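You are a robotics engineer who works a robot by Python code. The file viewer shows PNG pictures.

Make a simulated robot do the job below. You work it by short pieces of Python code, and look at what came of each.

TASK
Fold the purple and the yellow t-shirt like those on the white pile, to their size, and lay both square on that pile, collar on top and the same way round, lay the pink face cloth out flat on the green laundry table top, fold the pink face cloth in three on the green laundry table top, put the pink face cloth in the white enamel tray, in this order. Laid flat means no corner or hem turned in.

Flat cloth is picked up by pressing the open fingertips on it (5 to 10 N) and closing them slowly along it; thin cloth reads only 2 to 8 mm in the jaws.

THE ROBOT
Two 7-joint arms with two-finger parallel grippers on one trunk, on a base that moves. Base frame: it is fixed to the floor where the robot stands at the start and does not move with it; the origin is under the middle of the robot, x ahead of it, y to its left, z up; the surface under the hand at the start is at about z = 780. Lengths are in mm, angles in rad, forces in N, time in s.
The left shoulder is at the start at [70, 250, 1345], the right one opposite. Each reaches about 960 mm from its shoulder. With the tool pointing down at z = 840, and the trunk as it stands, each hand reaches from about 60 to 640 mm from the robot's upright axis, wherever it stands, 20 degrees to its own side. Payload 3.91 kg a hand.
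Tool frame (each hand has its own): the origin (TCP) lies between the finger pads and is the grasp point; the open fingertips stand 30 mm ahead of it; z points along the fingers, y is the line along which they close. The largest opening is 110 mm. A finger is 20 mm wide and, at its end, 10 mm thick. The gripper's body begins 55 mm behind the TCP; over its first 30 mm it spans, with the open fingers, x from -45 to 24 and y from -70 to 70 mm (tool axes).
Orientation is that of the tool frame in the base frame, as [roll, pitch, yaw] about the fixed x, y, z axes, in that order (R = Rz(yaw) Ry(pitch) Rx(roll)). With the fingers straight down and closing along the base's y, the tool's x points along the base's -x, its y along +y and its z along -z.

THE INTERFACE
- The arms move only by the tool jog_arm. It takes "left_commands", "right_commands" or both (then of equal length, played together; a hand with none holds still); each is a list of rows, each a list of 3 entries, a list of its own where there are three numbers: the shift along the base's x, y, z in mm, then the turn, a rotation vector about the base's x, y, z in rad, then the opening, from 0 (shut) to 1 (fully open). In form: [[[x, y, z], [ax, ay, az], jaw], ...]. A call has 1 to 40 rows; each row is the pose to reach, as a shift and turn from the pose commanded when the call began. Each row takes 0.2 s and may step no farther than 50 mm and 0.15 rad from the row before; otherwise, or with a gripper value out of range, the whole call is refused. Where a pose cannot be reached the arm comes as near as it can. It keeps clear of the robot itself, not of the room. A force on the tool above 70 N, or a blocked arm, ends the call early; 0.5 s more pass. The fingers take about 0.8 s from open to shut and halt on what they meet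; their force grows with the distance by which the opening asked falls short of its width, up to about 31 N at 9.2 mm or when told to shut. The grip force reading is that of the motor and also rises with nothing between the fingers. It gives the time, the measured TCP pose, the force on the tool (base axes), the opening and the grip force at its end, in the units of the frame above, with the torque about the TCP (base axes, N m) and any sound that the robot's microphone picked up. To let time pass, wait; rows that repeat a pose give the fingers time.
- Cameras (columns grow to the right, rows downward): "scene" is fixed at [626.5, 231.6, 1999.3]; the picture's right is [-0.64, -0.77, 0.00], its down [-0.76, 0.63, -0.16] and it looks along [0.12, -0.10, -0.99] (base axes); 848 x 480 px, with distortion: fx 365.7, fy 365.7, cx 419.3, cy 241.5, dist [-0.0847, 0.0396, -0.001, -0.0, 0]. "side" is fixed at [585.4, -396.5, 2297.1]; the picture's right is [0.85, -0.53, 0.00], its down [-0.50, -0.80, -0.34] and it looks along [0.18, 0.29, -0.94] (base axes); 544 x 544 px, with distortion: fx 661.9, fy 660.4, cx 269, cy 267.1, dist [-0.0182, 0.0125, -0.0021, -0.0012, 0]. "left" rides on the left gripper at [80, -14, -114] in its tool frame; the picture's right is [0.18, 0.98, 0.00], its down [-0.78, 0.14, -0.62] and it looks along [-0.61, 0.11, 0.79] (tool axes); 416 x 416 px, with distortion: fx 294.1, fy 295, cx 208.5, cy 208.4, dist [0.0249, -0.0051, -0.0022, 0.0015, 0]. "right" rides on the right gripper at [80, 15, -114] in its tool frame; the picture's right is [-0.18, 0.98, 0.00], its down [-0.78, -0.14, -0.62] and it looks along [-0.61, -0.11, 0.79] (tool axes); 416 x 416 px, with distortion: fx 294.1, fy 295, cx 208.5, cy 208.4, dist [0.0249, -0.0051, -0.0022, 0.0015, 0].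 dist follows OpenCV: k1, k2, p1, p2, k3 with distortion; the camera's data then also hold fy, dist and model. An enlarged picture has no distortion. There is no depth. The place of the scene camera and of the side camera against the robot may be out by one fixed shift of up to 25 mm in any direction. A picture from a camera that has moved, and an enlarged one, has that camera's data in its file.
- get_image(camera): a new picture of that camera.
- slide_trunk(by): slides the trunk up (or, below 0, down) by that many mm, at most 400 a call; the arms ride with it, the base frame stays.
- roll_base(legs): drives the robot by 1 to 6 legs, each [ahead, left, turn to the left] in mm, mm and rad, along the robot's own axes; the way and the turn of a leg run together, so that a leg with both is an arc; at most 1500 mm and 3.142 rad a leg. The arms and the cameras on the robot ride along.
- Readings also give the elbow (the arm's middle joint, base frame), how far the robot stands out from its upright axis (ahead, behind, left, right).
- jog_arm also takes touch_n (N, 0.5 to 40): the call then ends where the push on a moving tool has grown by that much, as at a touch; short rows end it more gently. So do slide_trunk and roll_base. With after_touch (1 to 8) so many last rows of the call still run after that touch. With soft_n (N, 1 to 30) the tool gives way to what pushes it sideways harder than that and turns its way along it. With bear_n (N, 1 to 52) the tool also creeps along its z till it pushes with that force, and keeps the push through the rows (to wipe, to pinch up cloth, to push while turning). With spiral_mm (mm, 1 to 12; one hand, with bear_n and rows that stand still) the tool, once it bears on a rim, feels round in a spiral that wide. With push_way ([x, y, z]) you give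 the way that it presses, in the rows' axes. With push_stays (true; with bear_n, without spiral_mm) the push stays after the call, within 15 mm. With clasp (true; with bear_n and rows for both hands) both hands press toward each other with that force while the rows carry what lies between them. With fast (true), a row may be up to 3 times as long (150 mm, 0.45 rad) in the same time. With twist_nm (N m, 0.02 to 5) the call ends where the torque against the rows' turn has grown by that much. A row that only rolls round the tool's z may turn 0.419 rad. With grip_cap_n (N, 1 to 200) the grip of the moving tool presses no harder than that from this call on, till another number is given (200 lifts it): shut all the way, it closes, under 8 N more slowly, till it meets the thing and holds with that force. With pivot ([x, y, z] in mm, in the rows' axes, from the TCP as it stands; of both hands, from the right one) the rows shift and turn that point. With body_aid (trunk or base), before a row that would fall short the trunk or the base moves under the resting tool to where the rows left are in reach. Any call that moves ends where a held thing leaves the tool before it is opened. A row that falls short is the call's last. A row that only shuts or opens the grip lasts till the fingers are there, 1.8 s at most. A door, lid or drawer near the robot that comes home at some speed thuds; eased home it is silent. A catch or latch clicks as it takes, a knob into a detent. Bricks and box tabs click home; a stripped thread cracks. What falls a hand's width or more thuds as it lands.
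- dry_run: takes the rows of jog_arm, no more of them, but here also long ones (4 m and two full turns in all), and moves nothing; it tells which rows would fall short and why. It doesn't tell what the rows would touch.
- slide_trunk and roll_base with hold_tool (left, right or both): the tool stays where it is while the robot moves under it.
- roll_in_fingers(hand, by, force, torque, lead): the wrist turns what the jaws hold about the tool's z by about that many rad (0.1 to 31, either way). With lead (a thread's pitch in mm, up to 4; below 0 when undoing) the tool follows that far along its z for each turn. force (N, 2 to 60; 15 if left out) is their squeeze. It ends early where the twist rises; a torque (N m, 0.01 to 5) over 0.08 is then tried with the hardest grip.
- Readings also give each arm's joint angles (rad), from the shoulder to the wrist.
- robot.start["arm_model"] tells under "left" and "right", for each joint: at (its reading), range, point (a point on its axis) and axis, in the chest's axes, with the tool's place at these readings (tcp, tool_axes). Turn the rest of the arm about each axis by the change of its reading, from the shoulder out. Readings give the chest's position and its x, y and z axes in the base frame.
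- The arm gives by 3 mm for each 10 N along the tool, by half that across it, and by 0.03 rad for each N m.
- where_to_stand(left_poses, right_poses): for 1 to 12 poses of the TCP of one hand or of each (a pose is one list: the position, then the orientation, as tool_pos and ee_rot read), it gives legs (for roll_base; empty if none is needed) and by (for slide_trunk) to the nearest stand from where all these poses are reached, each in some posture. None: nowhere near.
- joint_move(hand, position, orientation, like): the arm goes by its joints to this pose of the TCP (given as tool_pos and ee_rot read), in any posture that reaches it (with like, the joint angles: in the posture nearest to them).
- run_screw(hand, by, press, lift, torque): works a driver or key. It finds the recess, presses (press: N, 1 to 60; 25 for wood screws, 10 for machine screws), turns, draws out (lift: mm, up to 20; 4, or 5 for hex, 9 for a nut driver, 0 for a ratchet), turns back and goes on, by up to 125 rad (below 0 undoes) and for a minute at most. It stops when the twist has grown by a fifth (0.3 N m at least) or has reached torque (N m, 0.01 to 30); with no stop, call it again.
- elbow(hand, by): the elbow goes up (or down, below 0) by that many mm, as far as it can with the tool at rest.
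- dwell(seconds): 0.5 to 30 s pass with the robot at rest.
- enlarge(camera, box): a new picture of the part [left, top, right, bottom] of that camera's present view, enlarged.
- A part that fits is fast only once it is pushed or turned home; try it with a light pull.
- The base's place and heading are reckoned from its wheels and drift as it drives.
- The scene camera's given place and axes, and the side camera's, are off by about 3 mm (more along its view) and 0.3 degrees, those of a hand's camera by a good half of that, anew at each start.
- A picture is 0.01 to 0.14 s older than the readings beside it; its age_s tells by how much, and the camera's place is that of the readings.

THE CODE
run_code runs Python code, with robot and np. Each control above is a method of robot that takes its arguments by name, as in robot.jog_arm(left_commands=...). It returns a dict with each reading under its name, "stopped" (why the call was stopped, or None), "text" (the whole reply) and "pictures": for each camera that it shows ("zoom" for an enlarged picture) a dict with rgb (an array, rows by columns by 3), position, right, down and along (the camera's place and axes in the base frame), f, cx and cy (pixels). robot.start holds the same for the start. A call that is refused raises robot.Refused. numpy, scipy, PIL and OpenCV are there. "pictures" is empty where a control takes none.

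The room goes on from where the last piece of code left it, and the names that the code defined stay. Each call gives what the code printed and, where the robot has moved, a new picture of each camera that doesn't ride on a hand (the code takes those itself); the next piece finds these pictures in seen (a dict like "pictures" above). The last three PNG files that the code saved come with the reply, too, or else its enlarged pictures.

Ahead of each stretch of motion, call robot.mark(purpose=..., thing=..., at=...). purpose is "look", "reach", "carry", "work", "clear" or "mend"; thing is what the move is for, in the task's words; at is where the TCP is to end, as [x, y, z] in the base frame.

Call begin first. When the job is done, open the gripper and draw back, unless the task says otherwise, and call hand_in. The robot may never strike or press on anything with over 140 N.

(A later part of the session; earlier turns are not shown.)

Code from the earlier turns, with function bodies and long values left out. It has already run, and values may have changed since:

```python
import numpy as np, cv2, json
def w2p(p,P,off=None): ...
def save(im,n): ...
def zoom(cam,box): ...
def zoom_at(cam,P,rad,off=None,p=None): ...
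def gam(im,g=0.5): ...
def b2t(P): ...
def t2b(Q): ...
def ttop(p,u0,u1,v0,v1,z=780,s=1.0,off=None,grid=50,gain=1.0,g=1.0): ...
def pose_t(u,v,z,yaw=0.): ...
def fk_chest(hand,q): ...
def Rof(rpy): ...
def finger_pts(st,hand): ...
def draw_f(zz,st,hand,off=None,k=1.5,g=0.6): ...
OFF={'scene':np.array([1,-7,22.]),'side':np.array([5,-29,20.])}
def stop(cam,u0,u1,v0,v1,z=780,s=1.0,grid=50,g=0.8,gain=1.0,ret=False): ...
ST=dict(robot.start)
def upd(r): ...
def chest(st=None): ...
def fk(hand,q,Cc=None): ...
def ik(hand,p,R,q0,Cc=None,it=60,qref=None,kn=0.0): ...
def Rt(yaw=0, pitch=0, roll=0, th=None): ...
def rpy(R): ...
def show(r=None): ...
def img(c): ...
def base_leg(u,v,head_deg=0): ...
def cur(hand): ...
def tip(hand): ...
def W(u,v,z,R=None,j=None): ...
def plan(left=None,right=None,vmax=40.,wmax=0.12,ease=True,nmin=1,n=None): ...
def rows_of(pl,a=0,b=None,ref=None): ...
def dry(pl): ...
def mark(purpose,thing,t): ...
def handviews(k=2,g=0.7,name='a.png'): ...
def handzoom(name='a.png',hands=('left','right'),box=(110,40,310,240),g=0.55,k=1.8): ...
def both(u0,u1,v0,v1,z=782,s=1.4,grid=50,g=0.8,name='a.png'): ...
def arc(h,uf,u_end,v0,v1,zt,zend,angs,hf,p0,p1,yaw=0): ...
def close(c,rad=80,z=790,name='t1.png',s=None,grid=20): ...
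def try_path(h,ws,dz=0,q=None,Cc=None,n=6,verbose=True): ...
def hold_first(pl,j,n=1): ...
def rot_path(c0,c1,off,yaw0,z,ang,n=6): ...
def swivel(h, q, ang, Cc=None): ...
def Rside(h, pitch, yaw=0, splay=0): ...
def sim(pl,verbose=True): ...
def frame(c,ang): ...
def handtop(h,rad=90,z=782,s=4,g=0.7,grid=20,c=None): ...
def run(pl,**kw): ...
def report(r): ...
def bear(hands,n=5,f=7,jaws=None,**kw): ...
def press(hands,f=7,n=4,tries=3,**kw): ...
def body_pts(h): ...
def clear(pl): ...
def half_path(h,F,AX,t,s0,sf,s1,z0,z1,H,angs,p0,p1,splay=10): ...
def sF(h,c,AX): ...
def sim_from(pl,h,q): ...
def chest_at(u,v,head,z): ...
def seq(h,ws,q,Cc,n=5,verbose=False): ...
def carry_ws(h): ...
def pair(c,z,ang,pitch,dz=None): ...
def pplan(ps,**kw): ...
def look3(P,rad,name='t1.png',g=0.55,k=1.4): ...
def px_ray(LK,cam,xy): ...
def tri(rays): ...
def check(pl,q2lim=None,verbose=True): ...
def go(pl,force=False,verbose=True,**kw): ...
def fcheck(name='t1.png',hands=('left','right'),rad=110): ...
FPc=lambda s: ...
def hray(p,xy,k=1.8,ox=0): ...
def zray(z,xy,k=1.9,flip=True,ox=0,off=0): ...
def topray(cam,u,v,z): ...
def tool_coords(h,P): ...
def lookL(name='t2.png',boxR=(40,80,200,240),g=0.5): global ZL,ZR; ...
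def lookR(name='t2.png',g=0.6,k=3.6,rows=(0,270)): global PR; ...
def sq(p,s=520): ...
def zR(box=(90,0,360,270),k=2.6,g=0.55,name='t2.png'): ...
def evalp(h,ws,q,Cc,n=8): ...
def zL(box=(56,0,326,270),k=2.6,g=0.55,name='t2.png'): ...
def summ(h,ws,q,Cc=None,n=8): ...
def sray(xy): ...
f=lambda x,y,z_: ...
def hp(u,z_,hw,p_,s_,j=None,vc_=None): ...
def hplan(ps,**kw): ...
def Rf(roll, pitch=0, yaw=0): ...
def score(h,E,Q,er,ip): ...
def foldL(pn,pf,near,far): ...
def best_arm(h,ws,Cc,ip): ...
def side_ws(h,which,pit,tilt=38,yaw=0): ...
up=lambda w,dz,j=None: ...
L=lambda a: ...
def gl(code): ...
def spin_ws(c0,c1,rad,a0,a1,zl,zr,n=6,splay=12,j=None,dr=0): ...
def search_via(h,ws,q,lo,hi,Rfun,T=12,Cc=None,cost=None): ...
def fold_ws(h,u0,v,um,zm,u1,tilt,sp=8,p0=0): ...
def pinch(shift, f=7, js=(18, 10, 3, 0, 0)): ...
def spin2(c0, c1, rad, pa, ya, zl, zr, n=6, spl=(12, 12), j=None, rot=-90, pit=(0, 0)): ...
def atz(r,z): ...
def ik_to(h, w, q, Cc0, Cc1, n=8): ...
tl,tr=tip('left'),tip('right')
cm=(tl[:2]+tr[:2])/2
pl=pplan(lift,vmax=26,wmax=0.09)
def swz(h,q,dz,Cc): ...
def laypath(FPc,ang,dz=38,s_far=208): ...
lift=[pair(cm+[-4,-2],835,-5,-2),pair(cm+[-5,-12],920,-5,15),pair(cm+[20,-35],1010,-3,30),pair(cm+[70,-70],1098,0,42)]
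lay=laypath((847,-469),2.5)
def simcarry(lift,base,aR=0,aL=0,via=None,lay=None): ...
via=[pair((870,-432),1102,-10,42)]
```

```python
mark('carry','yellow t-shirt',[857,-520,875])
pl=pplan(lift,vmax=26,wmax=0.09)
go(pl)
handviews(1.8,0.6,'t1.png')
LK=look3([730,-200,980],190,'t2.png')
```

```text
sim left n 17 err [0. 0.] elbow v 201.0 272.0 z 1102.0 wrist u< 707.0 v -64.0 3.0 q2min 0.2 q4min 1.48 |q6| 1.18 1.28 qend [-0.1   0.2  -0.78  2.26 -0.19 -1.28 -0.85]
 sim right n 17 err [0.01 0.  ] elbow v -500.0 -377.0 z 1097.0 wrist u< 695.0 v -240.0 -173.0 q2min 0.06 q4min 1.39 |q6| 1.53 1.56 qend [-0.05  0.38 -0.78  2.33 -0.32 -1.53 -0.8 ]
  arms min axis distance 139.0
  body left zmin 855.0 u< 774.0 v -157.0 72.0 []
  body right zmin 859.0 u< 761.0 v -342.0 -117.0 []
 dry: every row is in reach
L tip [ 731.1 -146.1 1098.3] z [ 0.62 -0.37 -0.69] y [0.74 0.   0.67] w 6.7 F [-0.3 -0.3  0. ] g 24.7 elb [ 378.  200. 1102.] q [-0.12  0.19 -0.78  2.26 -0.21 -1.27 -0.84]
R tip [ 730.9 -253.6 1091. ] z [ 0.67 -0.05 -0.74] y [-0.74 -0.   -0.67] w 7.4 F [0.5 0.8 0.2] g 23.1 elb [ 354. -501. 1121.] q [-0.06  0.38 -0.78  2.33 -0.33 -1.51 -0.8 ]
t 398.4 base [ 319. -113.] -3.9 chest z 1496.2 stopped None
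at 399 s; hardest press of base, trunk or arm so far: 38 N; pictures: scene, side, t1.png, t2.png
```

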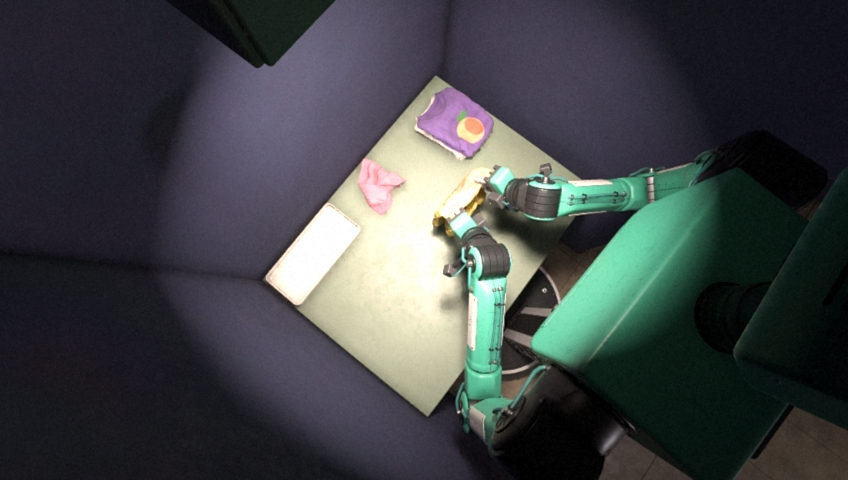

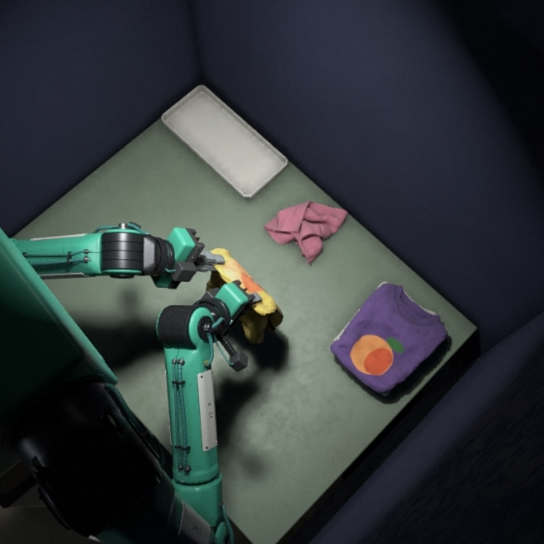

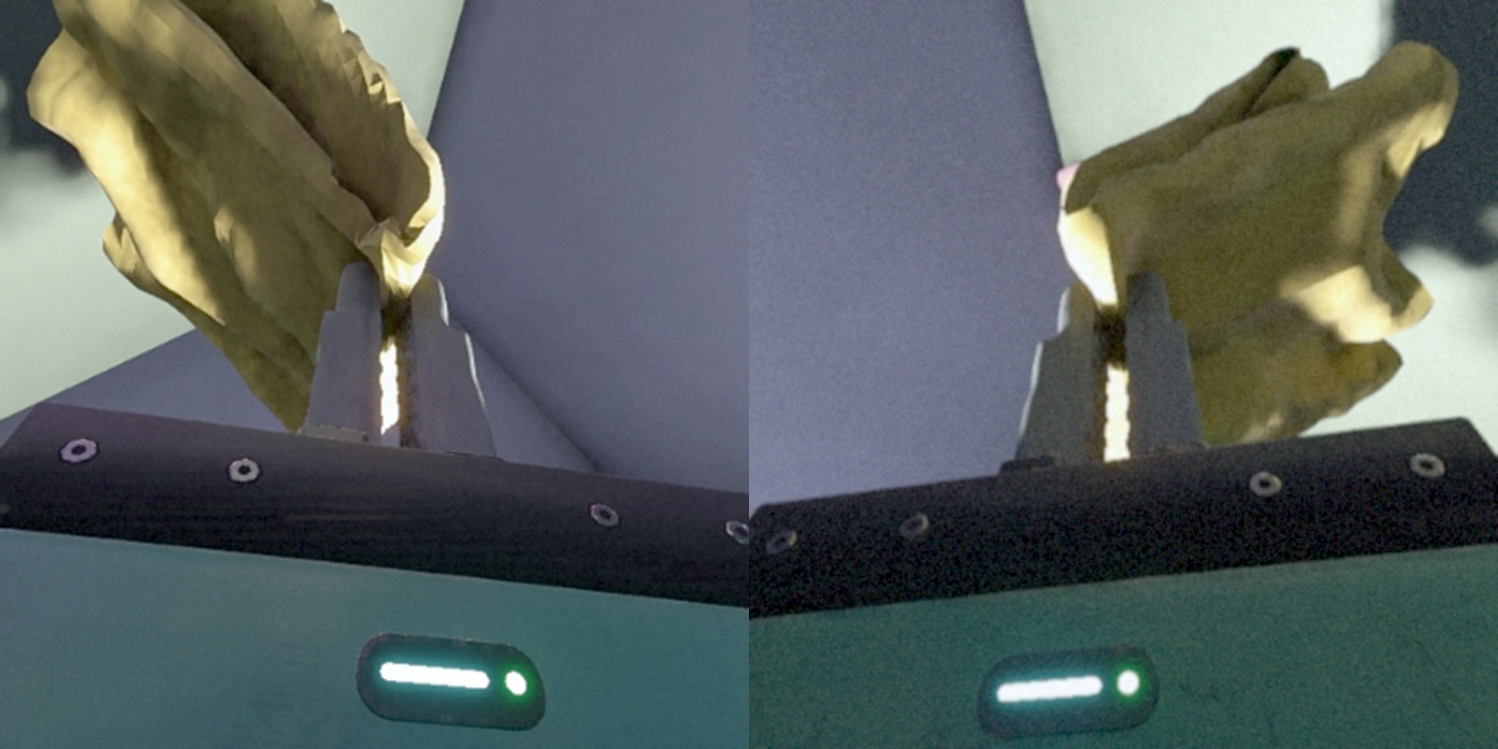

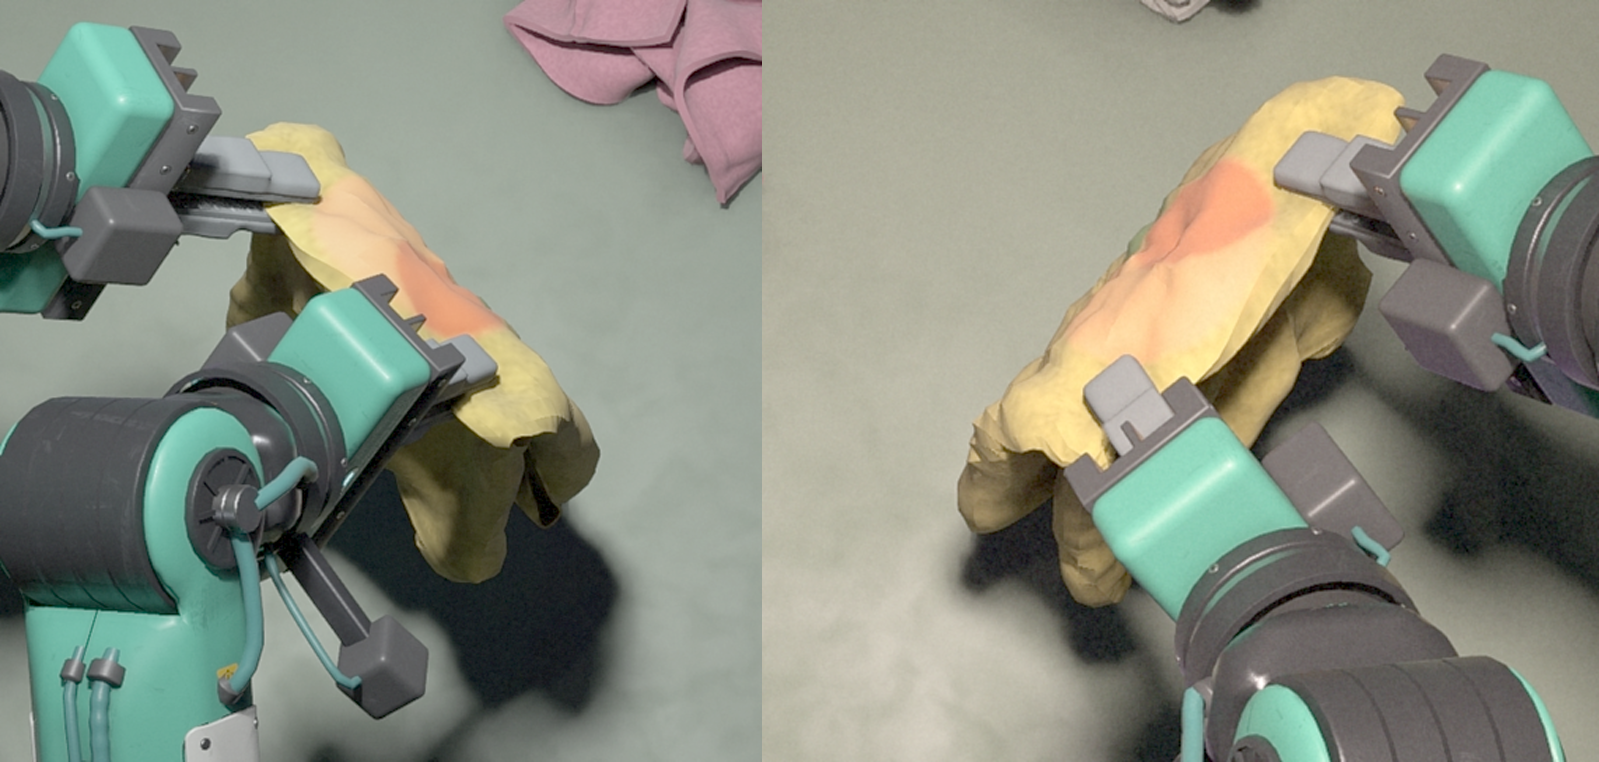

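```python
r=upd(robot.roll_base(legs=[base_leg(385,-140,-36)])); report(r); show()
pl=pplan(via+lay[:1],vmax=26,wmax=0.08); check(pl); dry(pl)
pl2=pplan(via+lay,vmax=22,wmax=0.08); check(pl2); dry(pl2)
handviews(1.8,0.6,'t1.png')
```

```text
L tip [ 714.4 -383.9 1099.6] z [ 0.33 -0.64 -0.69] y [ 0.63 -0.39  0.67] w 6.7 F [-0.4 -0.8  0. ] g 24.9 elb [ 600.   96. 1103.] q [-0.11  0.2  -0.78  2.26 -0.21 -1.27 -0.84]
R tip [ 657.5 -474.5 1091.8] z [ 0.54 -0.4  -0.74] y [-0.63  0.39 -0.67] w 7.1 F [1.2 0.4 0.1] g 23.6 elb [ 207. -486. 1121.] q [-0.06  0.39 -0.78  2.33 -0.33 -1.51 -0.8 ]
t 401.1 base [ 388. -137.] -35.9 chest z 1496.3 stopped None
 sim left n 20 err [0. 0.] elbow v -35.0 96.0 z 1100.0 wrist u< 907.0 v -328.0 -240.0 q2min 0.09 q4min 1.71 |q6| 1.26 1.33 qend [ 0.33  0.09 -0.35  1.71 -0.18 -1.26 -0.68]
 sim right n 20 err [0. 0.] elbow v -536.0 -486.0 z 1116.0 wrist u< 903.0 v -505.0 -386.0 q2min -0.01 q4min 1.15 |q6| 1.0 1.51 qend [ 0.76 -0.01 -0.79  1.15  0.41 -1.   -1.47]
  arms min axis distance 138.0
  body left zmin 1105.0 u< 1052.0 v -422.0 -170.0 []
  body right zmin 1106.0 u< 1049.0 v -607.0 -320.0 []
 dry: every row is in reach
 sim left n 42 err [0.02 0.  ] elbow v -35.0 96.0 z 1097.0 wrist u< 921.0 v -337.0 -240.0 q2min -0.06 q4min 1.4 |q6| 0.82 1.33 qend [-0.04 -0.06 -0.55  1.4  -0.88 -0.82 -0.12]
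 sim right n 42 err [0. 0.] elbow v -538.0 -486.0 z 1116.0 wrist u< 918.0 v -514.0 -386.0 q2min -0.05 q4min 1.06 |q6| 0.49 1.51 qend [ 0.28  0.27 -0.81  1.29  0.28 -0.49 -1.46]
  arms min axis distance 138.0
  body left zmin 873.0 u< 1067.0 v -431.0 -170.0 []
  body right zmin 873.0 u< 1064.0 v -616.0 -319.0 []
 dry: every row is in reach
at 402 s; hardest press of base, trunk or arm so far: 38 N; pictures: scene, side, t1.png
```

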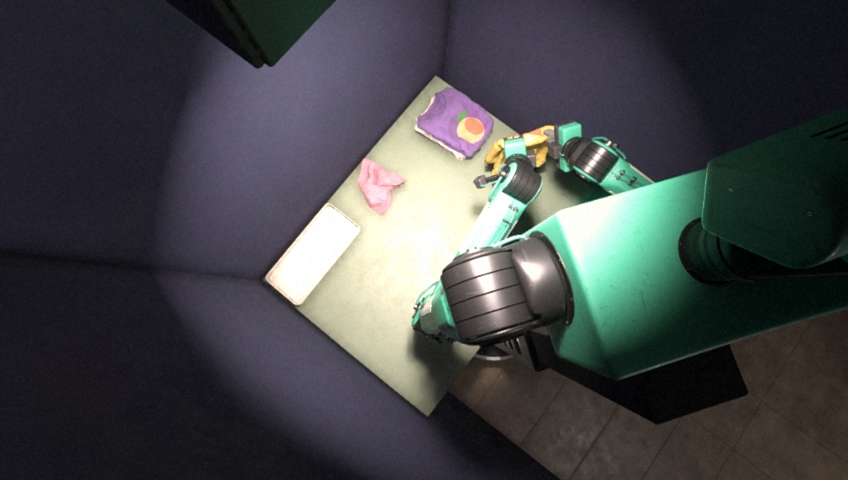

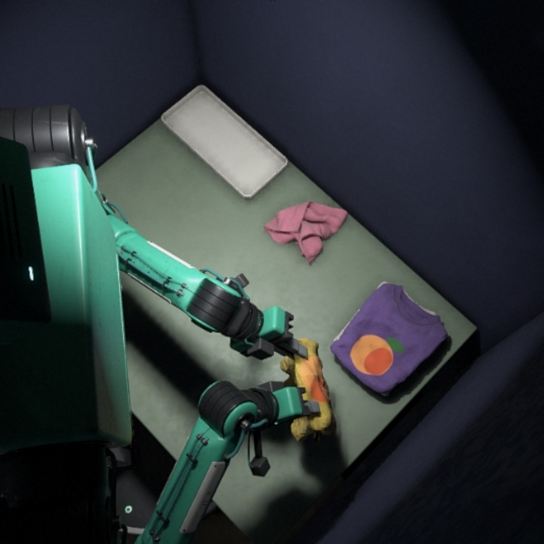

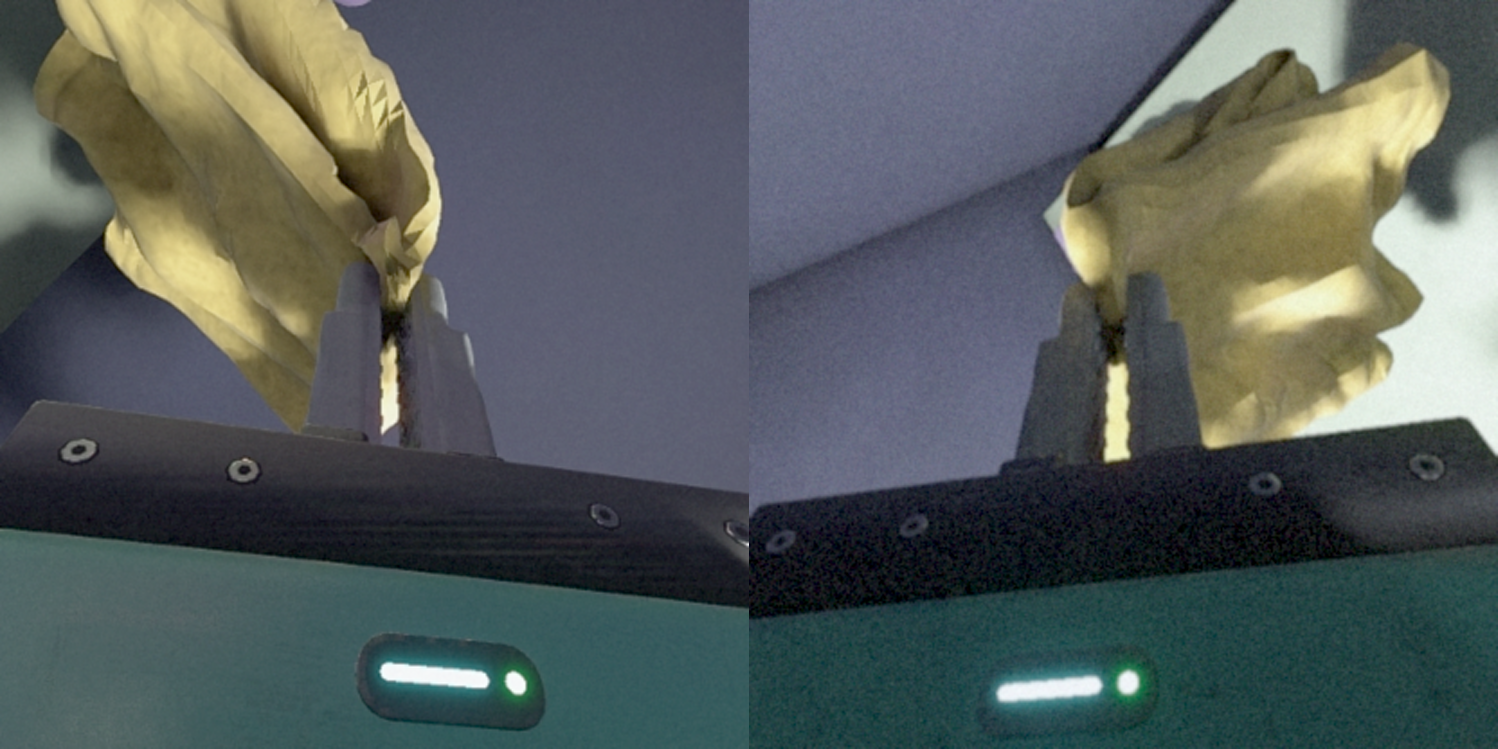

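```python
go(pl,verbose=False)
LK=look3([1040,-460,980],190,'t2.png')
handviews(1.8,0.6,'t1.png')
for cam in ('side','scene'):
    p,k,x0,ox=LK[cam]
    for h in ('left','right'):
        uv=w2p(p,t2b(tip(h))[None],OFF[cam])[0]; print(cam,h,((uv[0]-x0+.5)*k+ox).round(),((uv[1]+.5)*k).round())
```

```text
dry: every row is in reach
L tip [1050.  -408.  1104.1] z [ 0.64 -0.35 -0.69] y [0.74 0.03 0.67] w 6.7 F [-0.3  0.4  0. ] g 25.1 elb [ 725.  -35. 1125.] q [ 0.33  0.1  -0.36  1.72 -0.18 -1.28 -0.67]
R tip [1055.  -514.1 1095.9] z [ 0.67 -0.02 -0.74] y [-0.74 -0.03 -0.67] w 7.1 F [0.3 0.3 0.4] g 23.3 elb [ 537. -535. 1217.] q [ 0.76 -0.   -0.79  1.17  0.41 -1.01 -1.46]
t 407.3 base [ 388. -137.] -35.8 chest z 1496.7 stopped None
side left 372.0 164.0
side right 587.0 349.0
scene left 1084.0 266.0
scene right 1253.0 64.0
at 408 s; hardest press of base, trunk or arm so far: 38 N; pictures: scene, side, t2.png, t1.png
```

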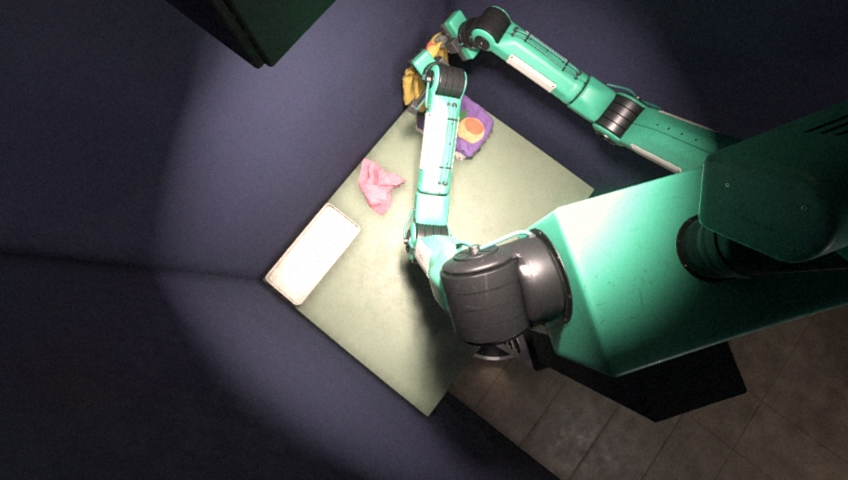

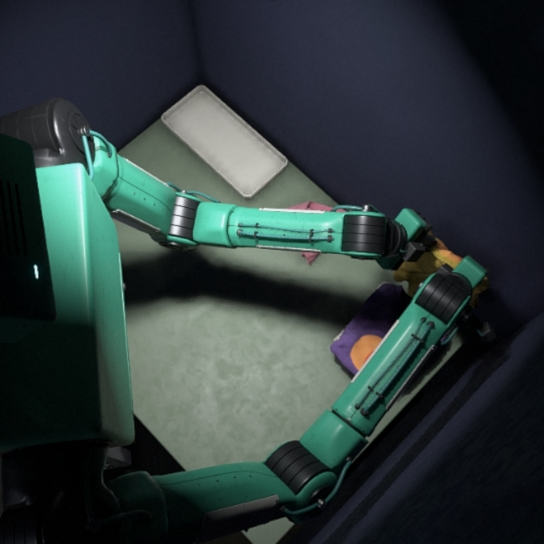

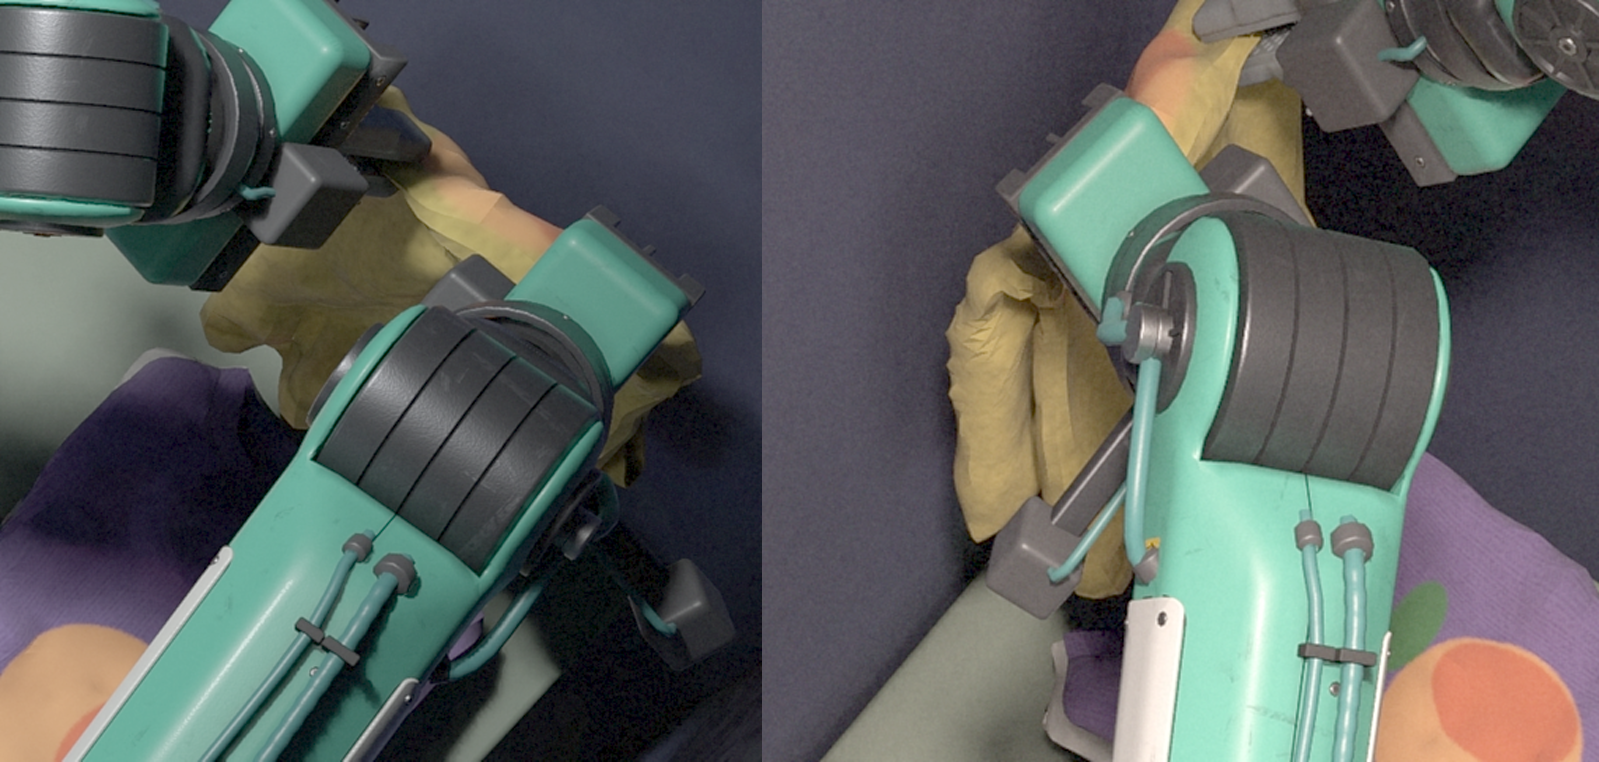

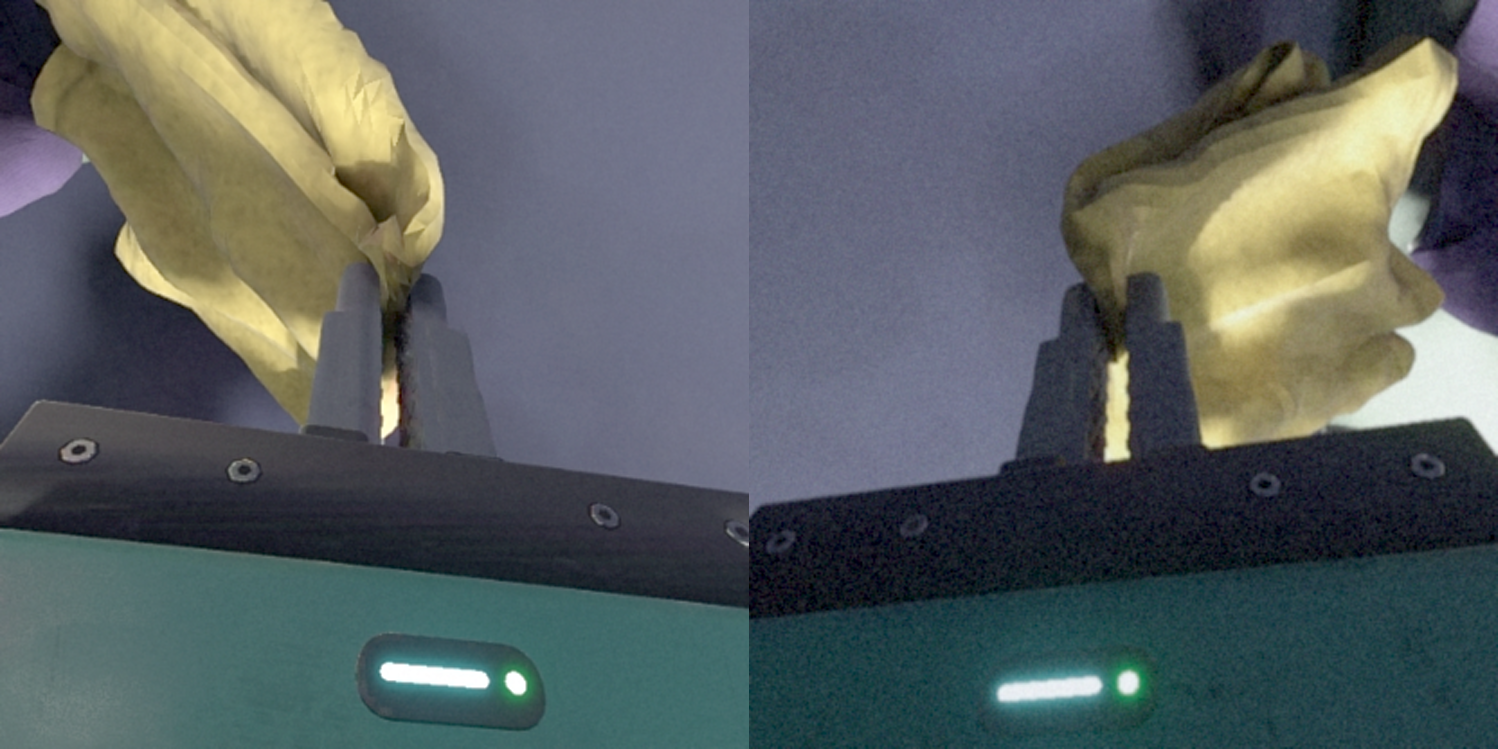

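```python
def finger_box(h):
    p,R=cur(h); w=ST[h+'_width']; out=[]
    for sg in (1,-1):
        out.append(np.array([p+R@np.array([x,sg*(w/2+y),z]) for z in (30,12) for x,y in ((-10,0),(10,0),(10,10),(-10,10))]))
    return out
def overlay(cam,h,rad=55,k=1.0,d=np.zeros(3),g=0.5):
    z=zoom_at(cam,t2b(tip(h)),rad,OFF[cam]); im=gam(z['rgb'],g).copy()
    for B_ in finger_box(h):
        uv=w2p(z,B_+t2b(d),OFF[cam]).round().astype(np.int32)
        cv2.polylines(im,[uv[:4]],True,(255,0,0),1); 
        for i in range(4): cv2.line(im,tuple(map(int,uv[i])),tuple(map(int,uv[i+4])),(0,255,0),1)
    Hh,Ww=im.shape[:2]; x0=max(0,(Ww-Hh)//2); im=im[:,x0:x0+Hh]
    return cv2.resize(im,(760,760),interpolation=cv2.INTER_CUBIC)
save(np.hstack([overlay('side','left'),overlay('scene','right')]),'t1.png')
```

```text
at 408 s; hardest press of base, trunk or arm so far: 38 N; pictures: t1.png
```

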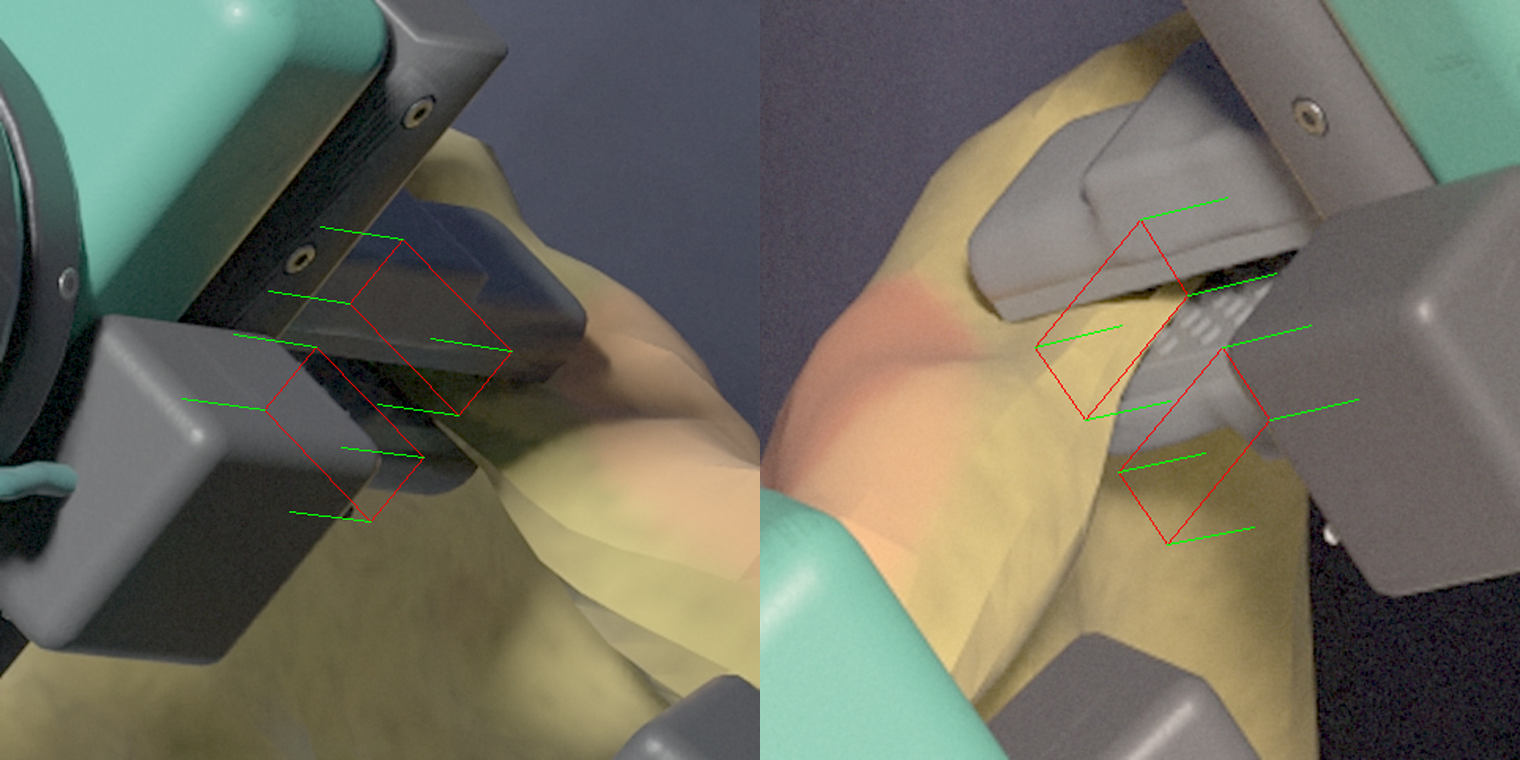

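```python
def jac(cam,h,rad=55):
    z=zoom_at(cam,t2b(tip(h)),rad,OFF[cam]); Hh=z['rgb'].shape[0]; k=760/Hh
    P=t2b(tip(h)); u0=w2p(z,P[None],OFF[cam])[0]
    return np.array([(w2p(z,(P+t2b(e))[None],OFF[cam])[0]-u0)*k for e in np.eye(3)]).T
J1=jac('side','left'); J2=jac('scene','right')
b1=np.array([75,-29.]); b2=np.array([-72,-94.])
d,res,_,_=np.linalg.lstsq(np.r_[J1,J2],np.r_[b1,b2],rcond=None); print(d.round(1),res)
for dz in (-5,0,3):
    print(dz,np.linalg.solve(J1[:,:2],b1-J1[:,2]*dz).round(1),np.linalg.solve(J2[:,:2],b2-J2[:,2]*dz).round(1))
print(OFF)
```

```text
[11.4 -3.7  0.6] [822.21096109]
-5 [11.4 -3.2] [16.2 -7.7]
0 [ 9.1 -3.7] [14.1 -4.5]
3 [ 7.7 -4.1] [12.8 -2.5]
{'scene': array([ 1., -7., 22.]), 'side': array([  5., -29.,  20.])}
at 408 s; hardest press of base, trunk or arm so far: 38 N; pictures: 796_zoom.png, 797_zoom.png
```

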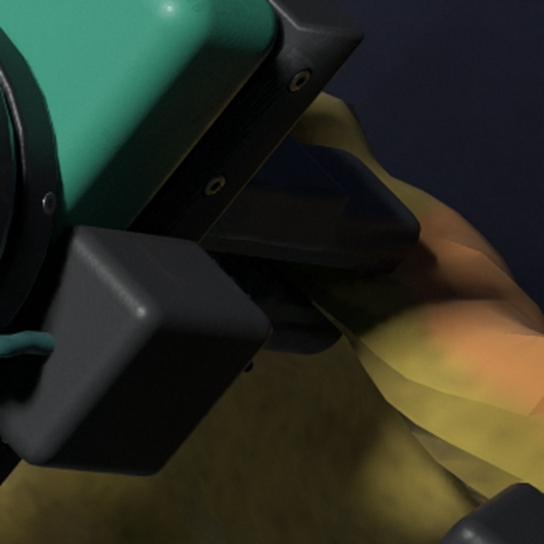

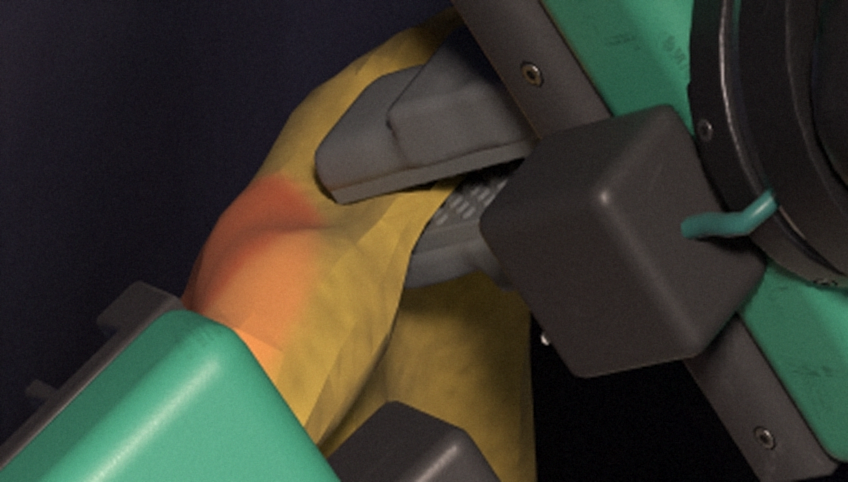

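```python
for a,b in (((203,318),(1085,597)),((215,347),(1120,595)),((203,318),(1110,595))):
    print(tri([px_ray(LK,'side',a),px_ray(LK,'scene',b)]))
for z in (870,890,910,930): print(z,atz(px_ray(LK,'scene',(977,540)),z),atz(px_ray(LK,'side',(645,480)),z),atz(px_ray(LK,'side',(700,375)),z),atz(px_ray(LK,'side',(305,428)),z))
a=look3([1060,-400,900],110,'t1.png',g=0.5)
```

```text
(array([1029.1, -385.3,  924.2]), np.float64(2.4))
(array([1021.9, -397.4,  920.4]), np.float64(0.0))
(array([1020. , -386.8,  939. ]), np.float64(0.8))
870 [1104.2 -401.1  870. ] [1131.  -566.7  870. ] [1186.5 -552.6  870. ] [1041.4 -445.7  870. ]
890 [1096.5 -392.6  890. ] [1122.1 -566.3  890. ] [1176.9 -552.4  890. ] [1033.8 -447.   890. ]
910 [1088.8 -384.1  910. ] [1113.2 -565.9  910. ] [1167.2 -552.2  910. ] [1026.1 -448.3  910. ]
930 [1081.1 -375.6  930. ] [1104.3 -565.6  930. ] [1157.6 -552.   930. ] [1018.5 -449.6  930. ]
at 408 s; hardest press of base, trunk or arm so far: 38 N; pictures: t1.png
```

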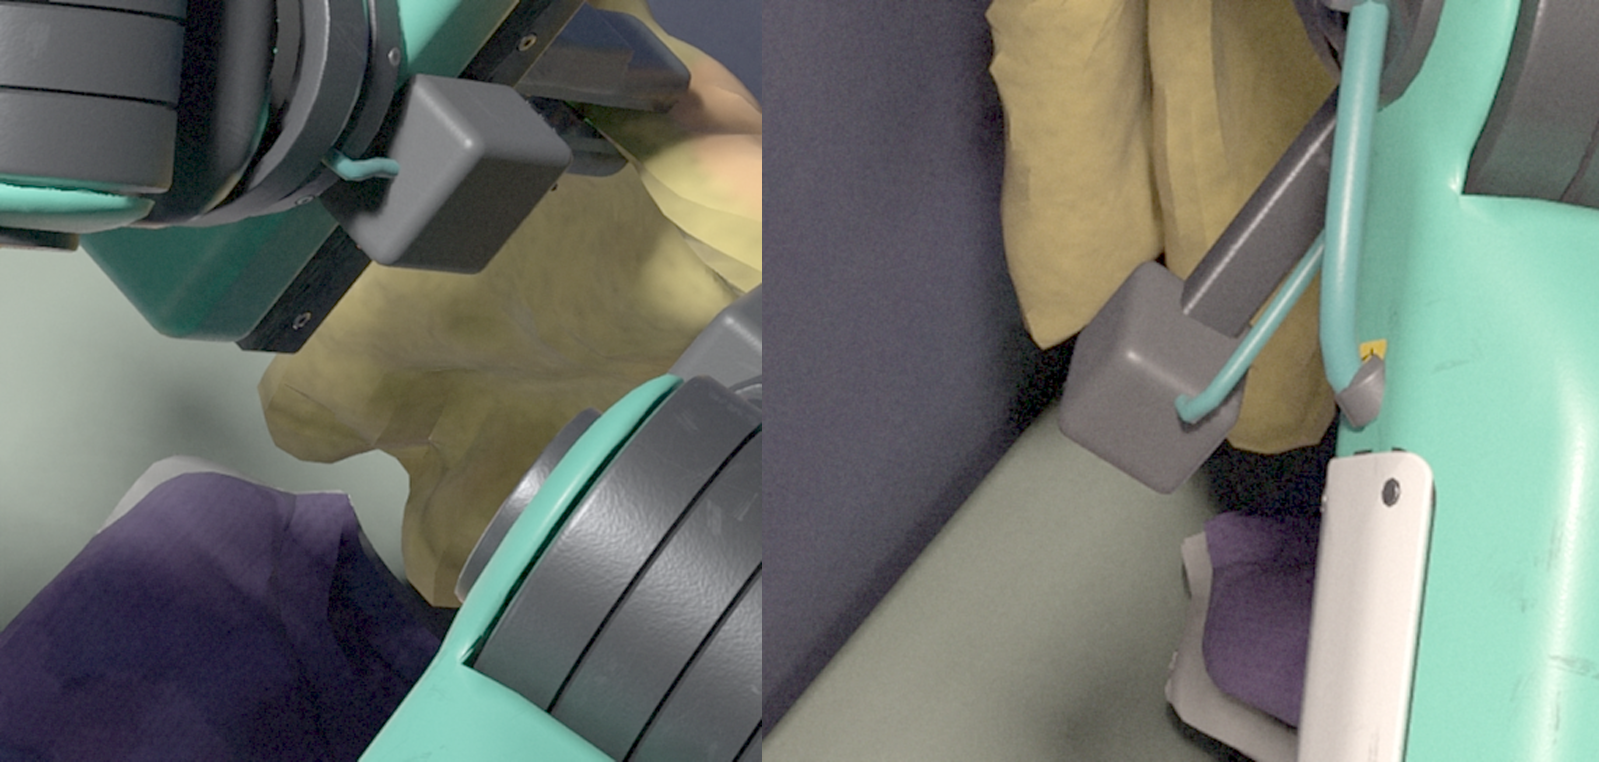

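```python
DR=np.array([12.,-4.])
def lp(u,z,p,ang=2.5,dv=0):
    v=-466+(u-948)*np.tan(np.radians(2.5))+dv
    return pair(np.array([u,v])-DR,z,ang,p)
path=[lp(1075,1066,42),lp(1070,1034,42),lp(1030,1018,42),lp(975,995,44),lp(925,960,46),lp(890,925,48)]
pl=pplan(path,vmax=16,wmax=0.08)
go(pl)
both(790,1130,-620,-300,860,2.4,20,0.6,'t1.png')
handviews(1.8,0.6,'t2.png')
```

```text
sim left n 23 err [0. 0.] elbow v -33.0 7.0 z 1097.0 wrist u< 917.0 v -333.0 -325.0 q2min -0.03 q4min 1.57 |q6| 0.92 1.26 qend [-0.05 -0.03 -0.54  1.57 -0.76 -0.92 -0.27]
 sim right n 23 err [0.03 0.  ] elbow v -537.0 -517.0 z 1131.0 wrist u< 915.0 v -510.0 -501.0 q2min -0.04 q4min 1.01 |q6| 0.63 1.0 qend [ 0.31  0.27 -0.8   1.42  0.27 -0.63 -1.43]
  arms min axis distance 140.0
  body left zmin 924.0 u< 1064.0 v -427.0 -258.0 []
  body right zmin 924.0 u< 1060.0 v -612.0 -449.0 []
 dry: every row is in reach
L tip [ 875.8 -411.6  929. ] z [ 0.7  -0.35 -0.62] y [0.67 0.03 0.74] w 6.7 F [-0.   0.3 -0.1] g 24.8 elb [ 572.    6. 1097.] q [-0.04 -0.04 -0.53  1.56 -0.75 -0.9  -0.29]
R tip [ 879.8 -517.2  921. ] z [ 0.74 -0.02 -0.67] y [-0.67 -0.03 -0.74] w 7.1 F [0.5 0.2 0.6] g 23.2 elb [ 349. -531. 1130.] q [ 0.31  0.27 -0.8   1.41  0.26 -0.62 -1.43]
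t 413.6 base [ 388. -137.] -35.8 chest z 1496.7 stopped None
at 414 s; hardest press of base, trunk or arm so far: 38 N; pictures: scene, side, t1.png, t2.png
```

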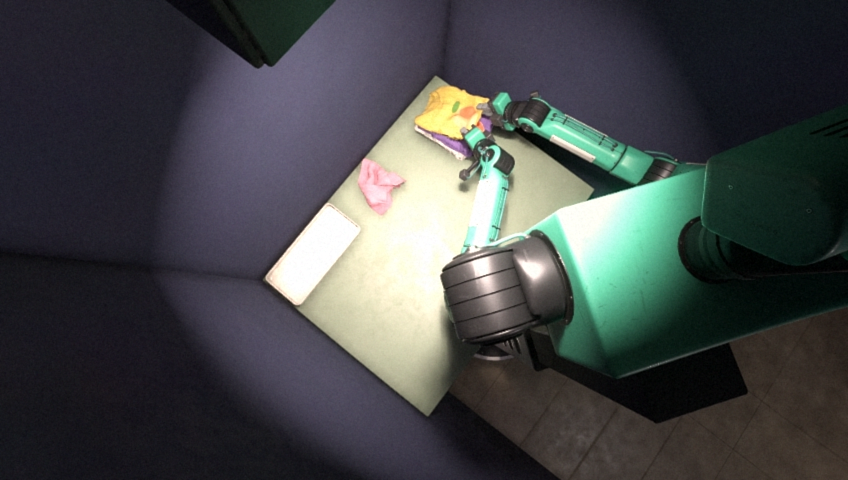

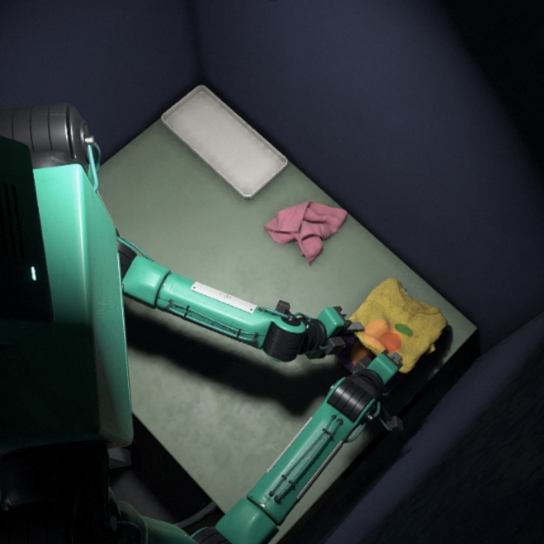

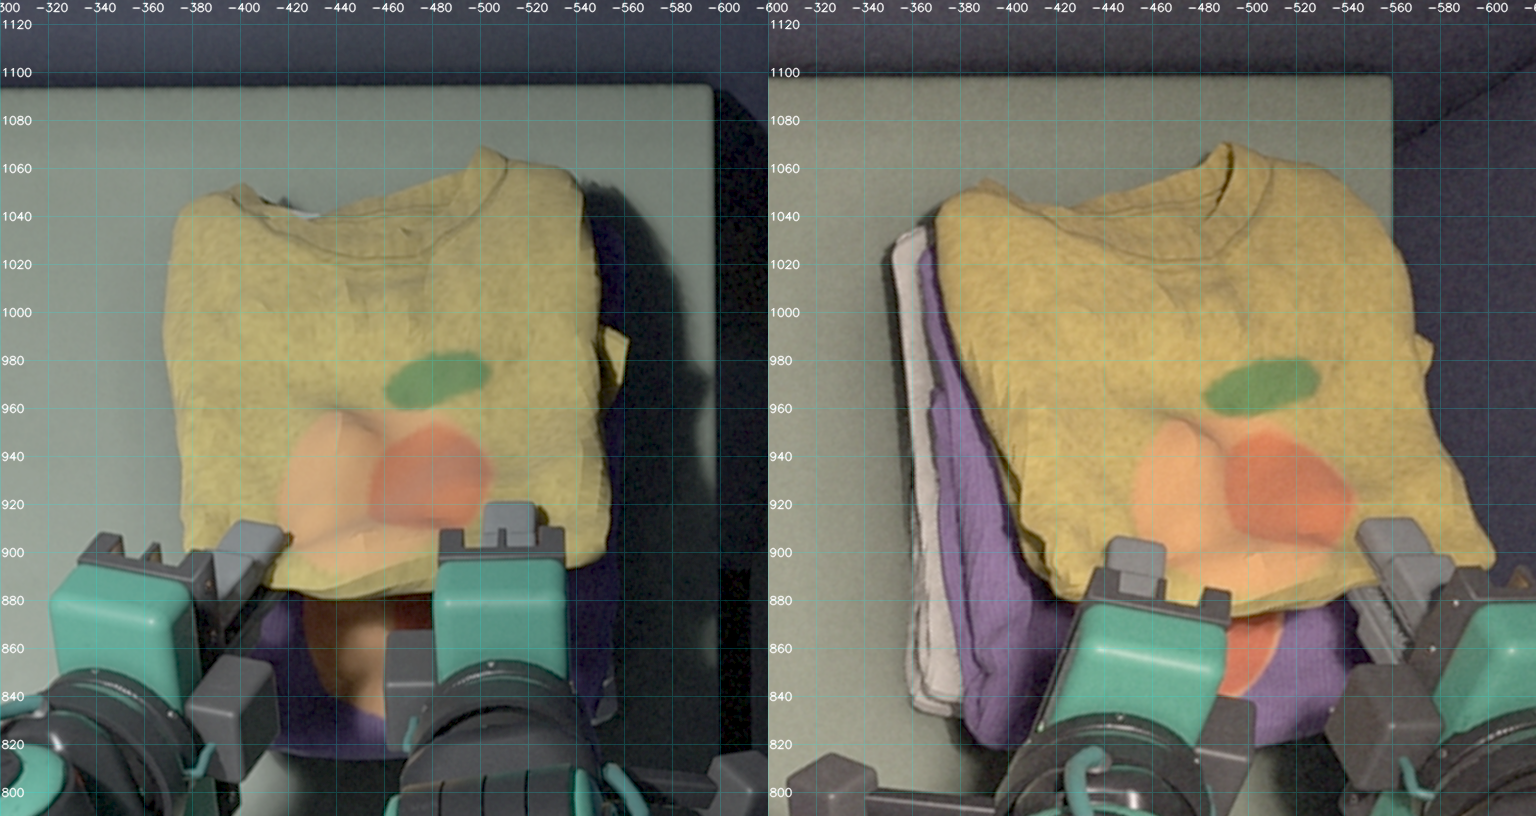

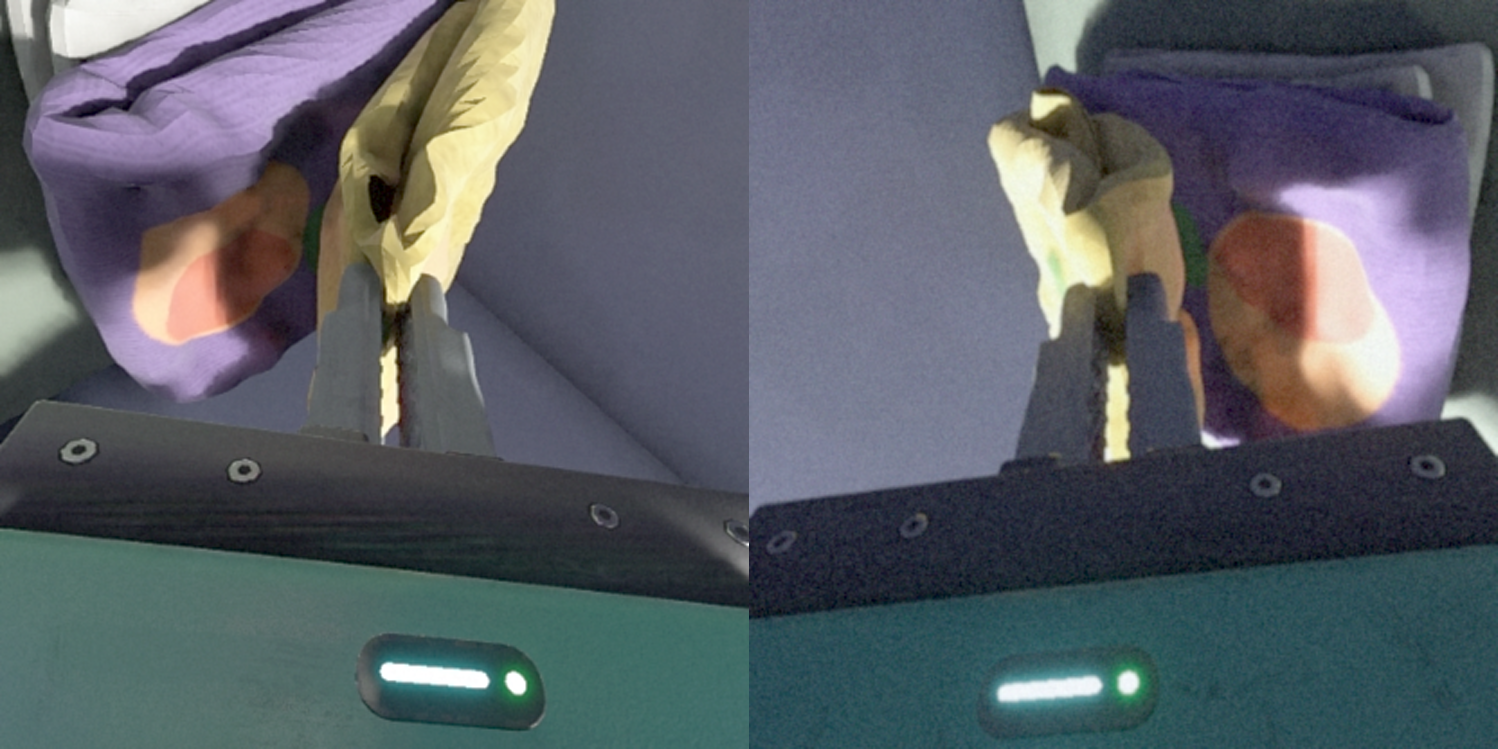

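```python
path=[lp(870,900,48,2,-1),lp(857,877,48,1.5,-2)]
pl=pplan(path,vmax=10,wmax=0.08)
go(pl)
both(790,1130,-620,-300,865,2.4,20,0.6,'t1.png')
handviews(1.8,0.6,'t2.png')
```

```text
sim left n 8 err [0. 0.] elbow v 2.0 5.0 z 1098.0 wrist u< 716.0 v -335.0 -333.0 q2min -0.07 q4min 1.43 |q6| 0.82 0.9 qend [-0.07 -0.07 -0.56  1.43 -0.89 -0.82 -0.14]
 sim right n 8 err [0.02 0.  ] elbow v -531.0 -522.0 z 1124.0 wrist u< 710.0 v -512.0 -511.0 q2min 0.27 q4min 1.35 |q6| 0.51 0.61 qend [ 0.24  0.28 -0.79  1.35  0.23 -0.51 -1.43]
  arms min axis distance 140.0
  body left zmin 876.0 u< 866.0 v -428.0 -266.0 []
  body right zmin 876.0 u< 860.0 v -613.0 -457.0 []
 dry: every row is in reach
L tip [ 843.2 -414.8  880.9] z [ 0.7  -0.35 -0.62] y [0.67 0.02 0.74] w 6.7 F [-0.3  0.2  0.3] g 24.8 elb [5.560e+02 1.000e+00 1.099e+03] q [-0.08 -0.07 -0.56  1.43 -0.9  -0.82 -0.14]
R tip [ 846.3 -521.4  873.4] z [ 0.74 -0.03 -0.67] y [-0.67 -0.02 -0.74] w 7.1 F [0.5 0.3 0.8] g 23.9 elb [ 326. -525. 1125.] q [ 0.25  0.29 -0.81  1.35  0.24 -0.5  -1.43]
t 415.6 base [ 388. -137.] -35.8 chest z 1496.7 stopped None
at 417 s; hardest press of base, trunk or arm so far: 38 N; pictures: scene, side, t1.png, t2.png
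```

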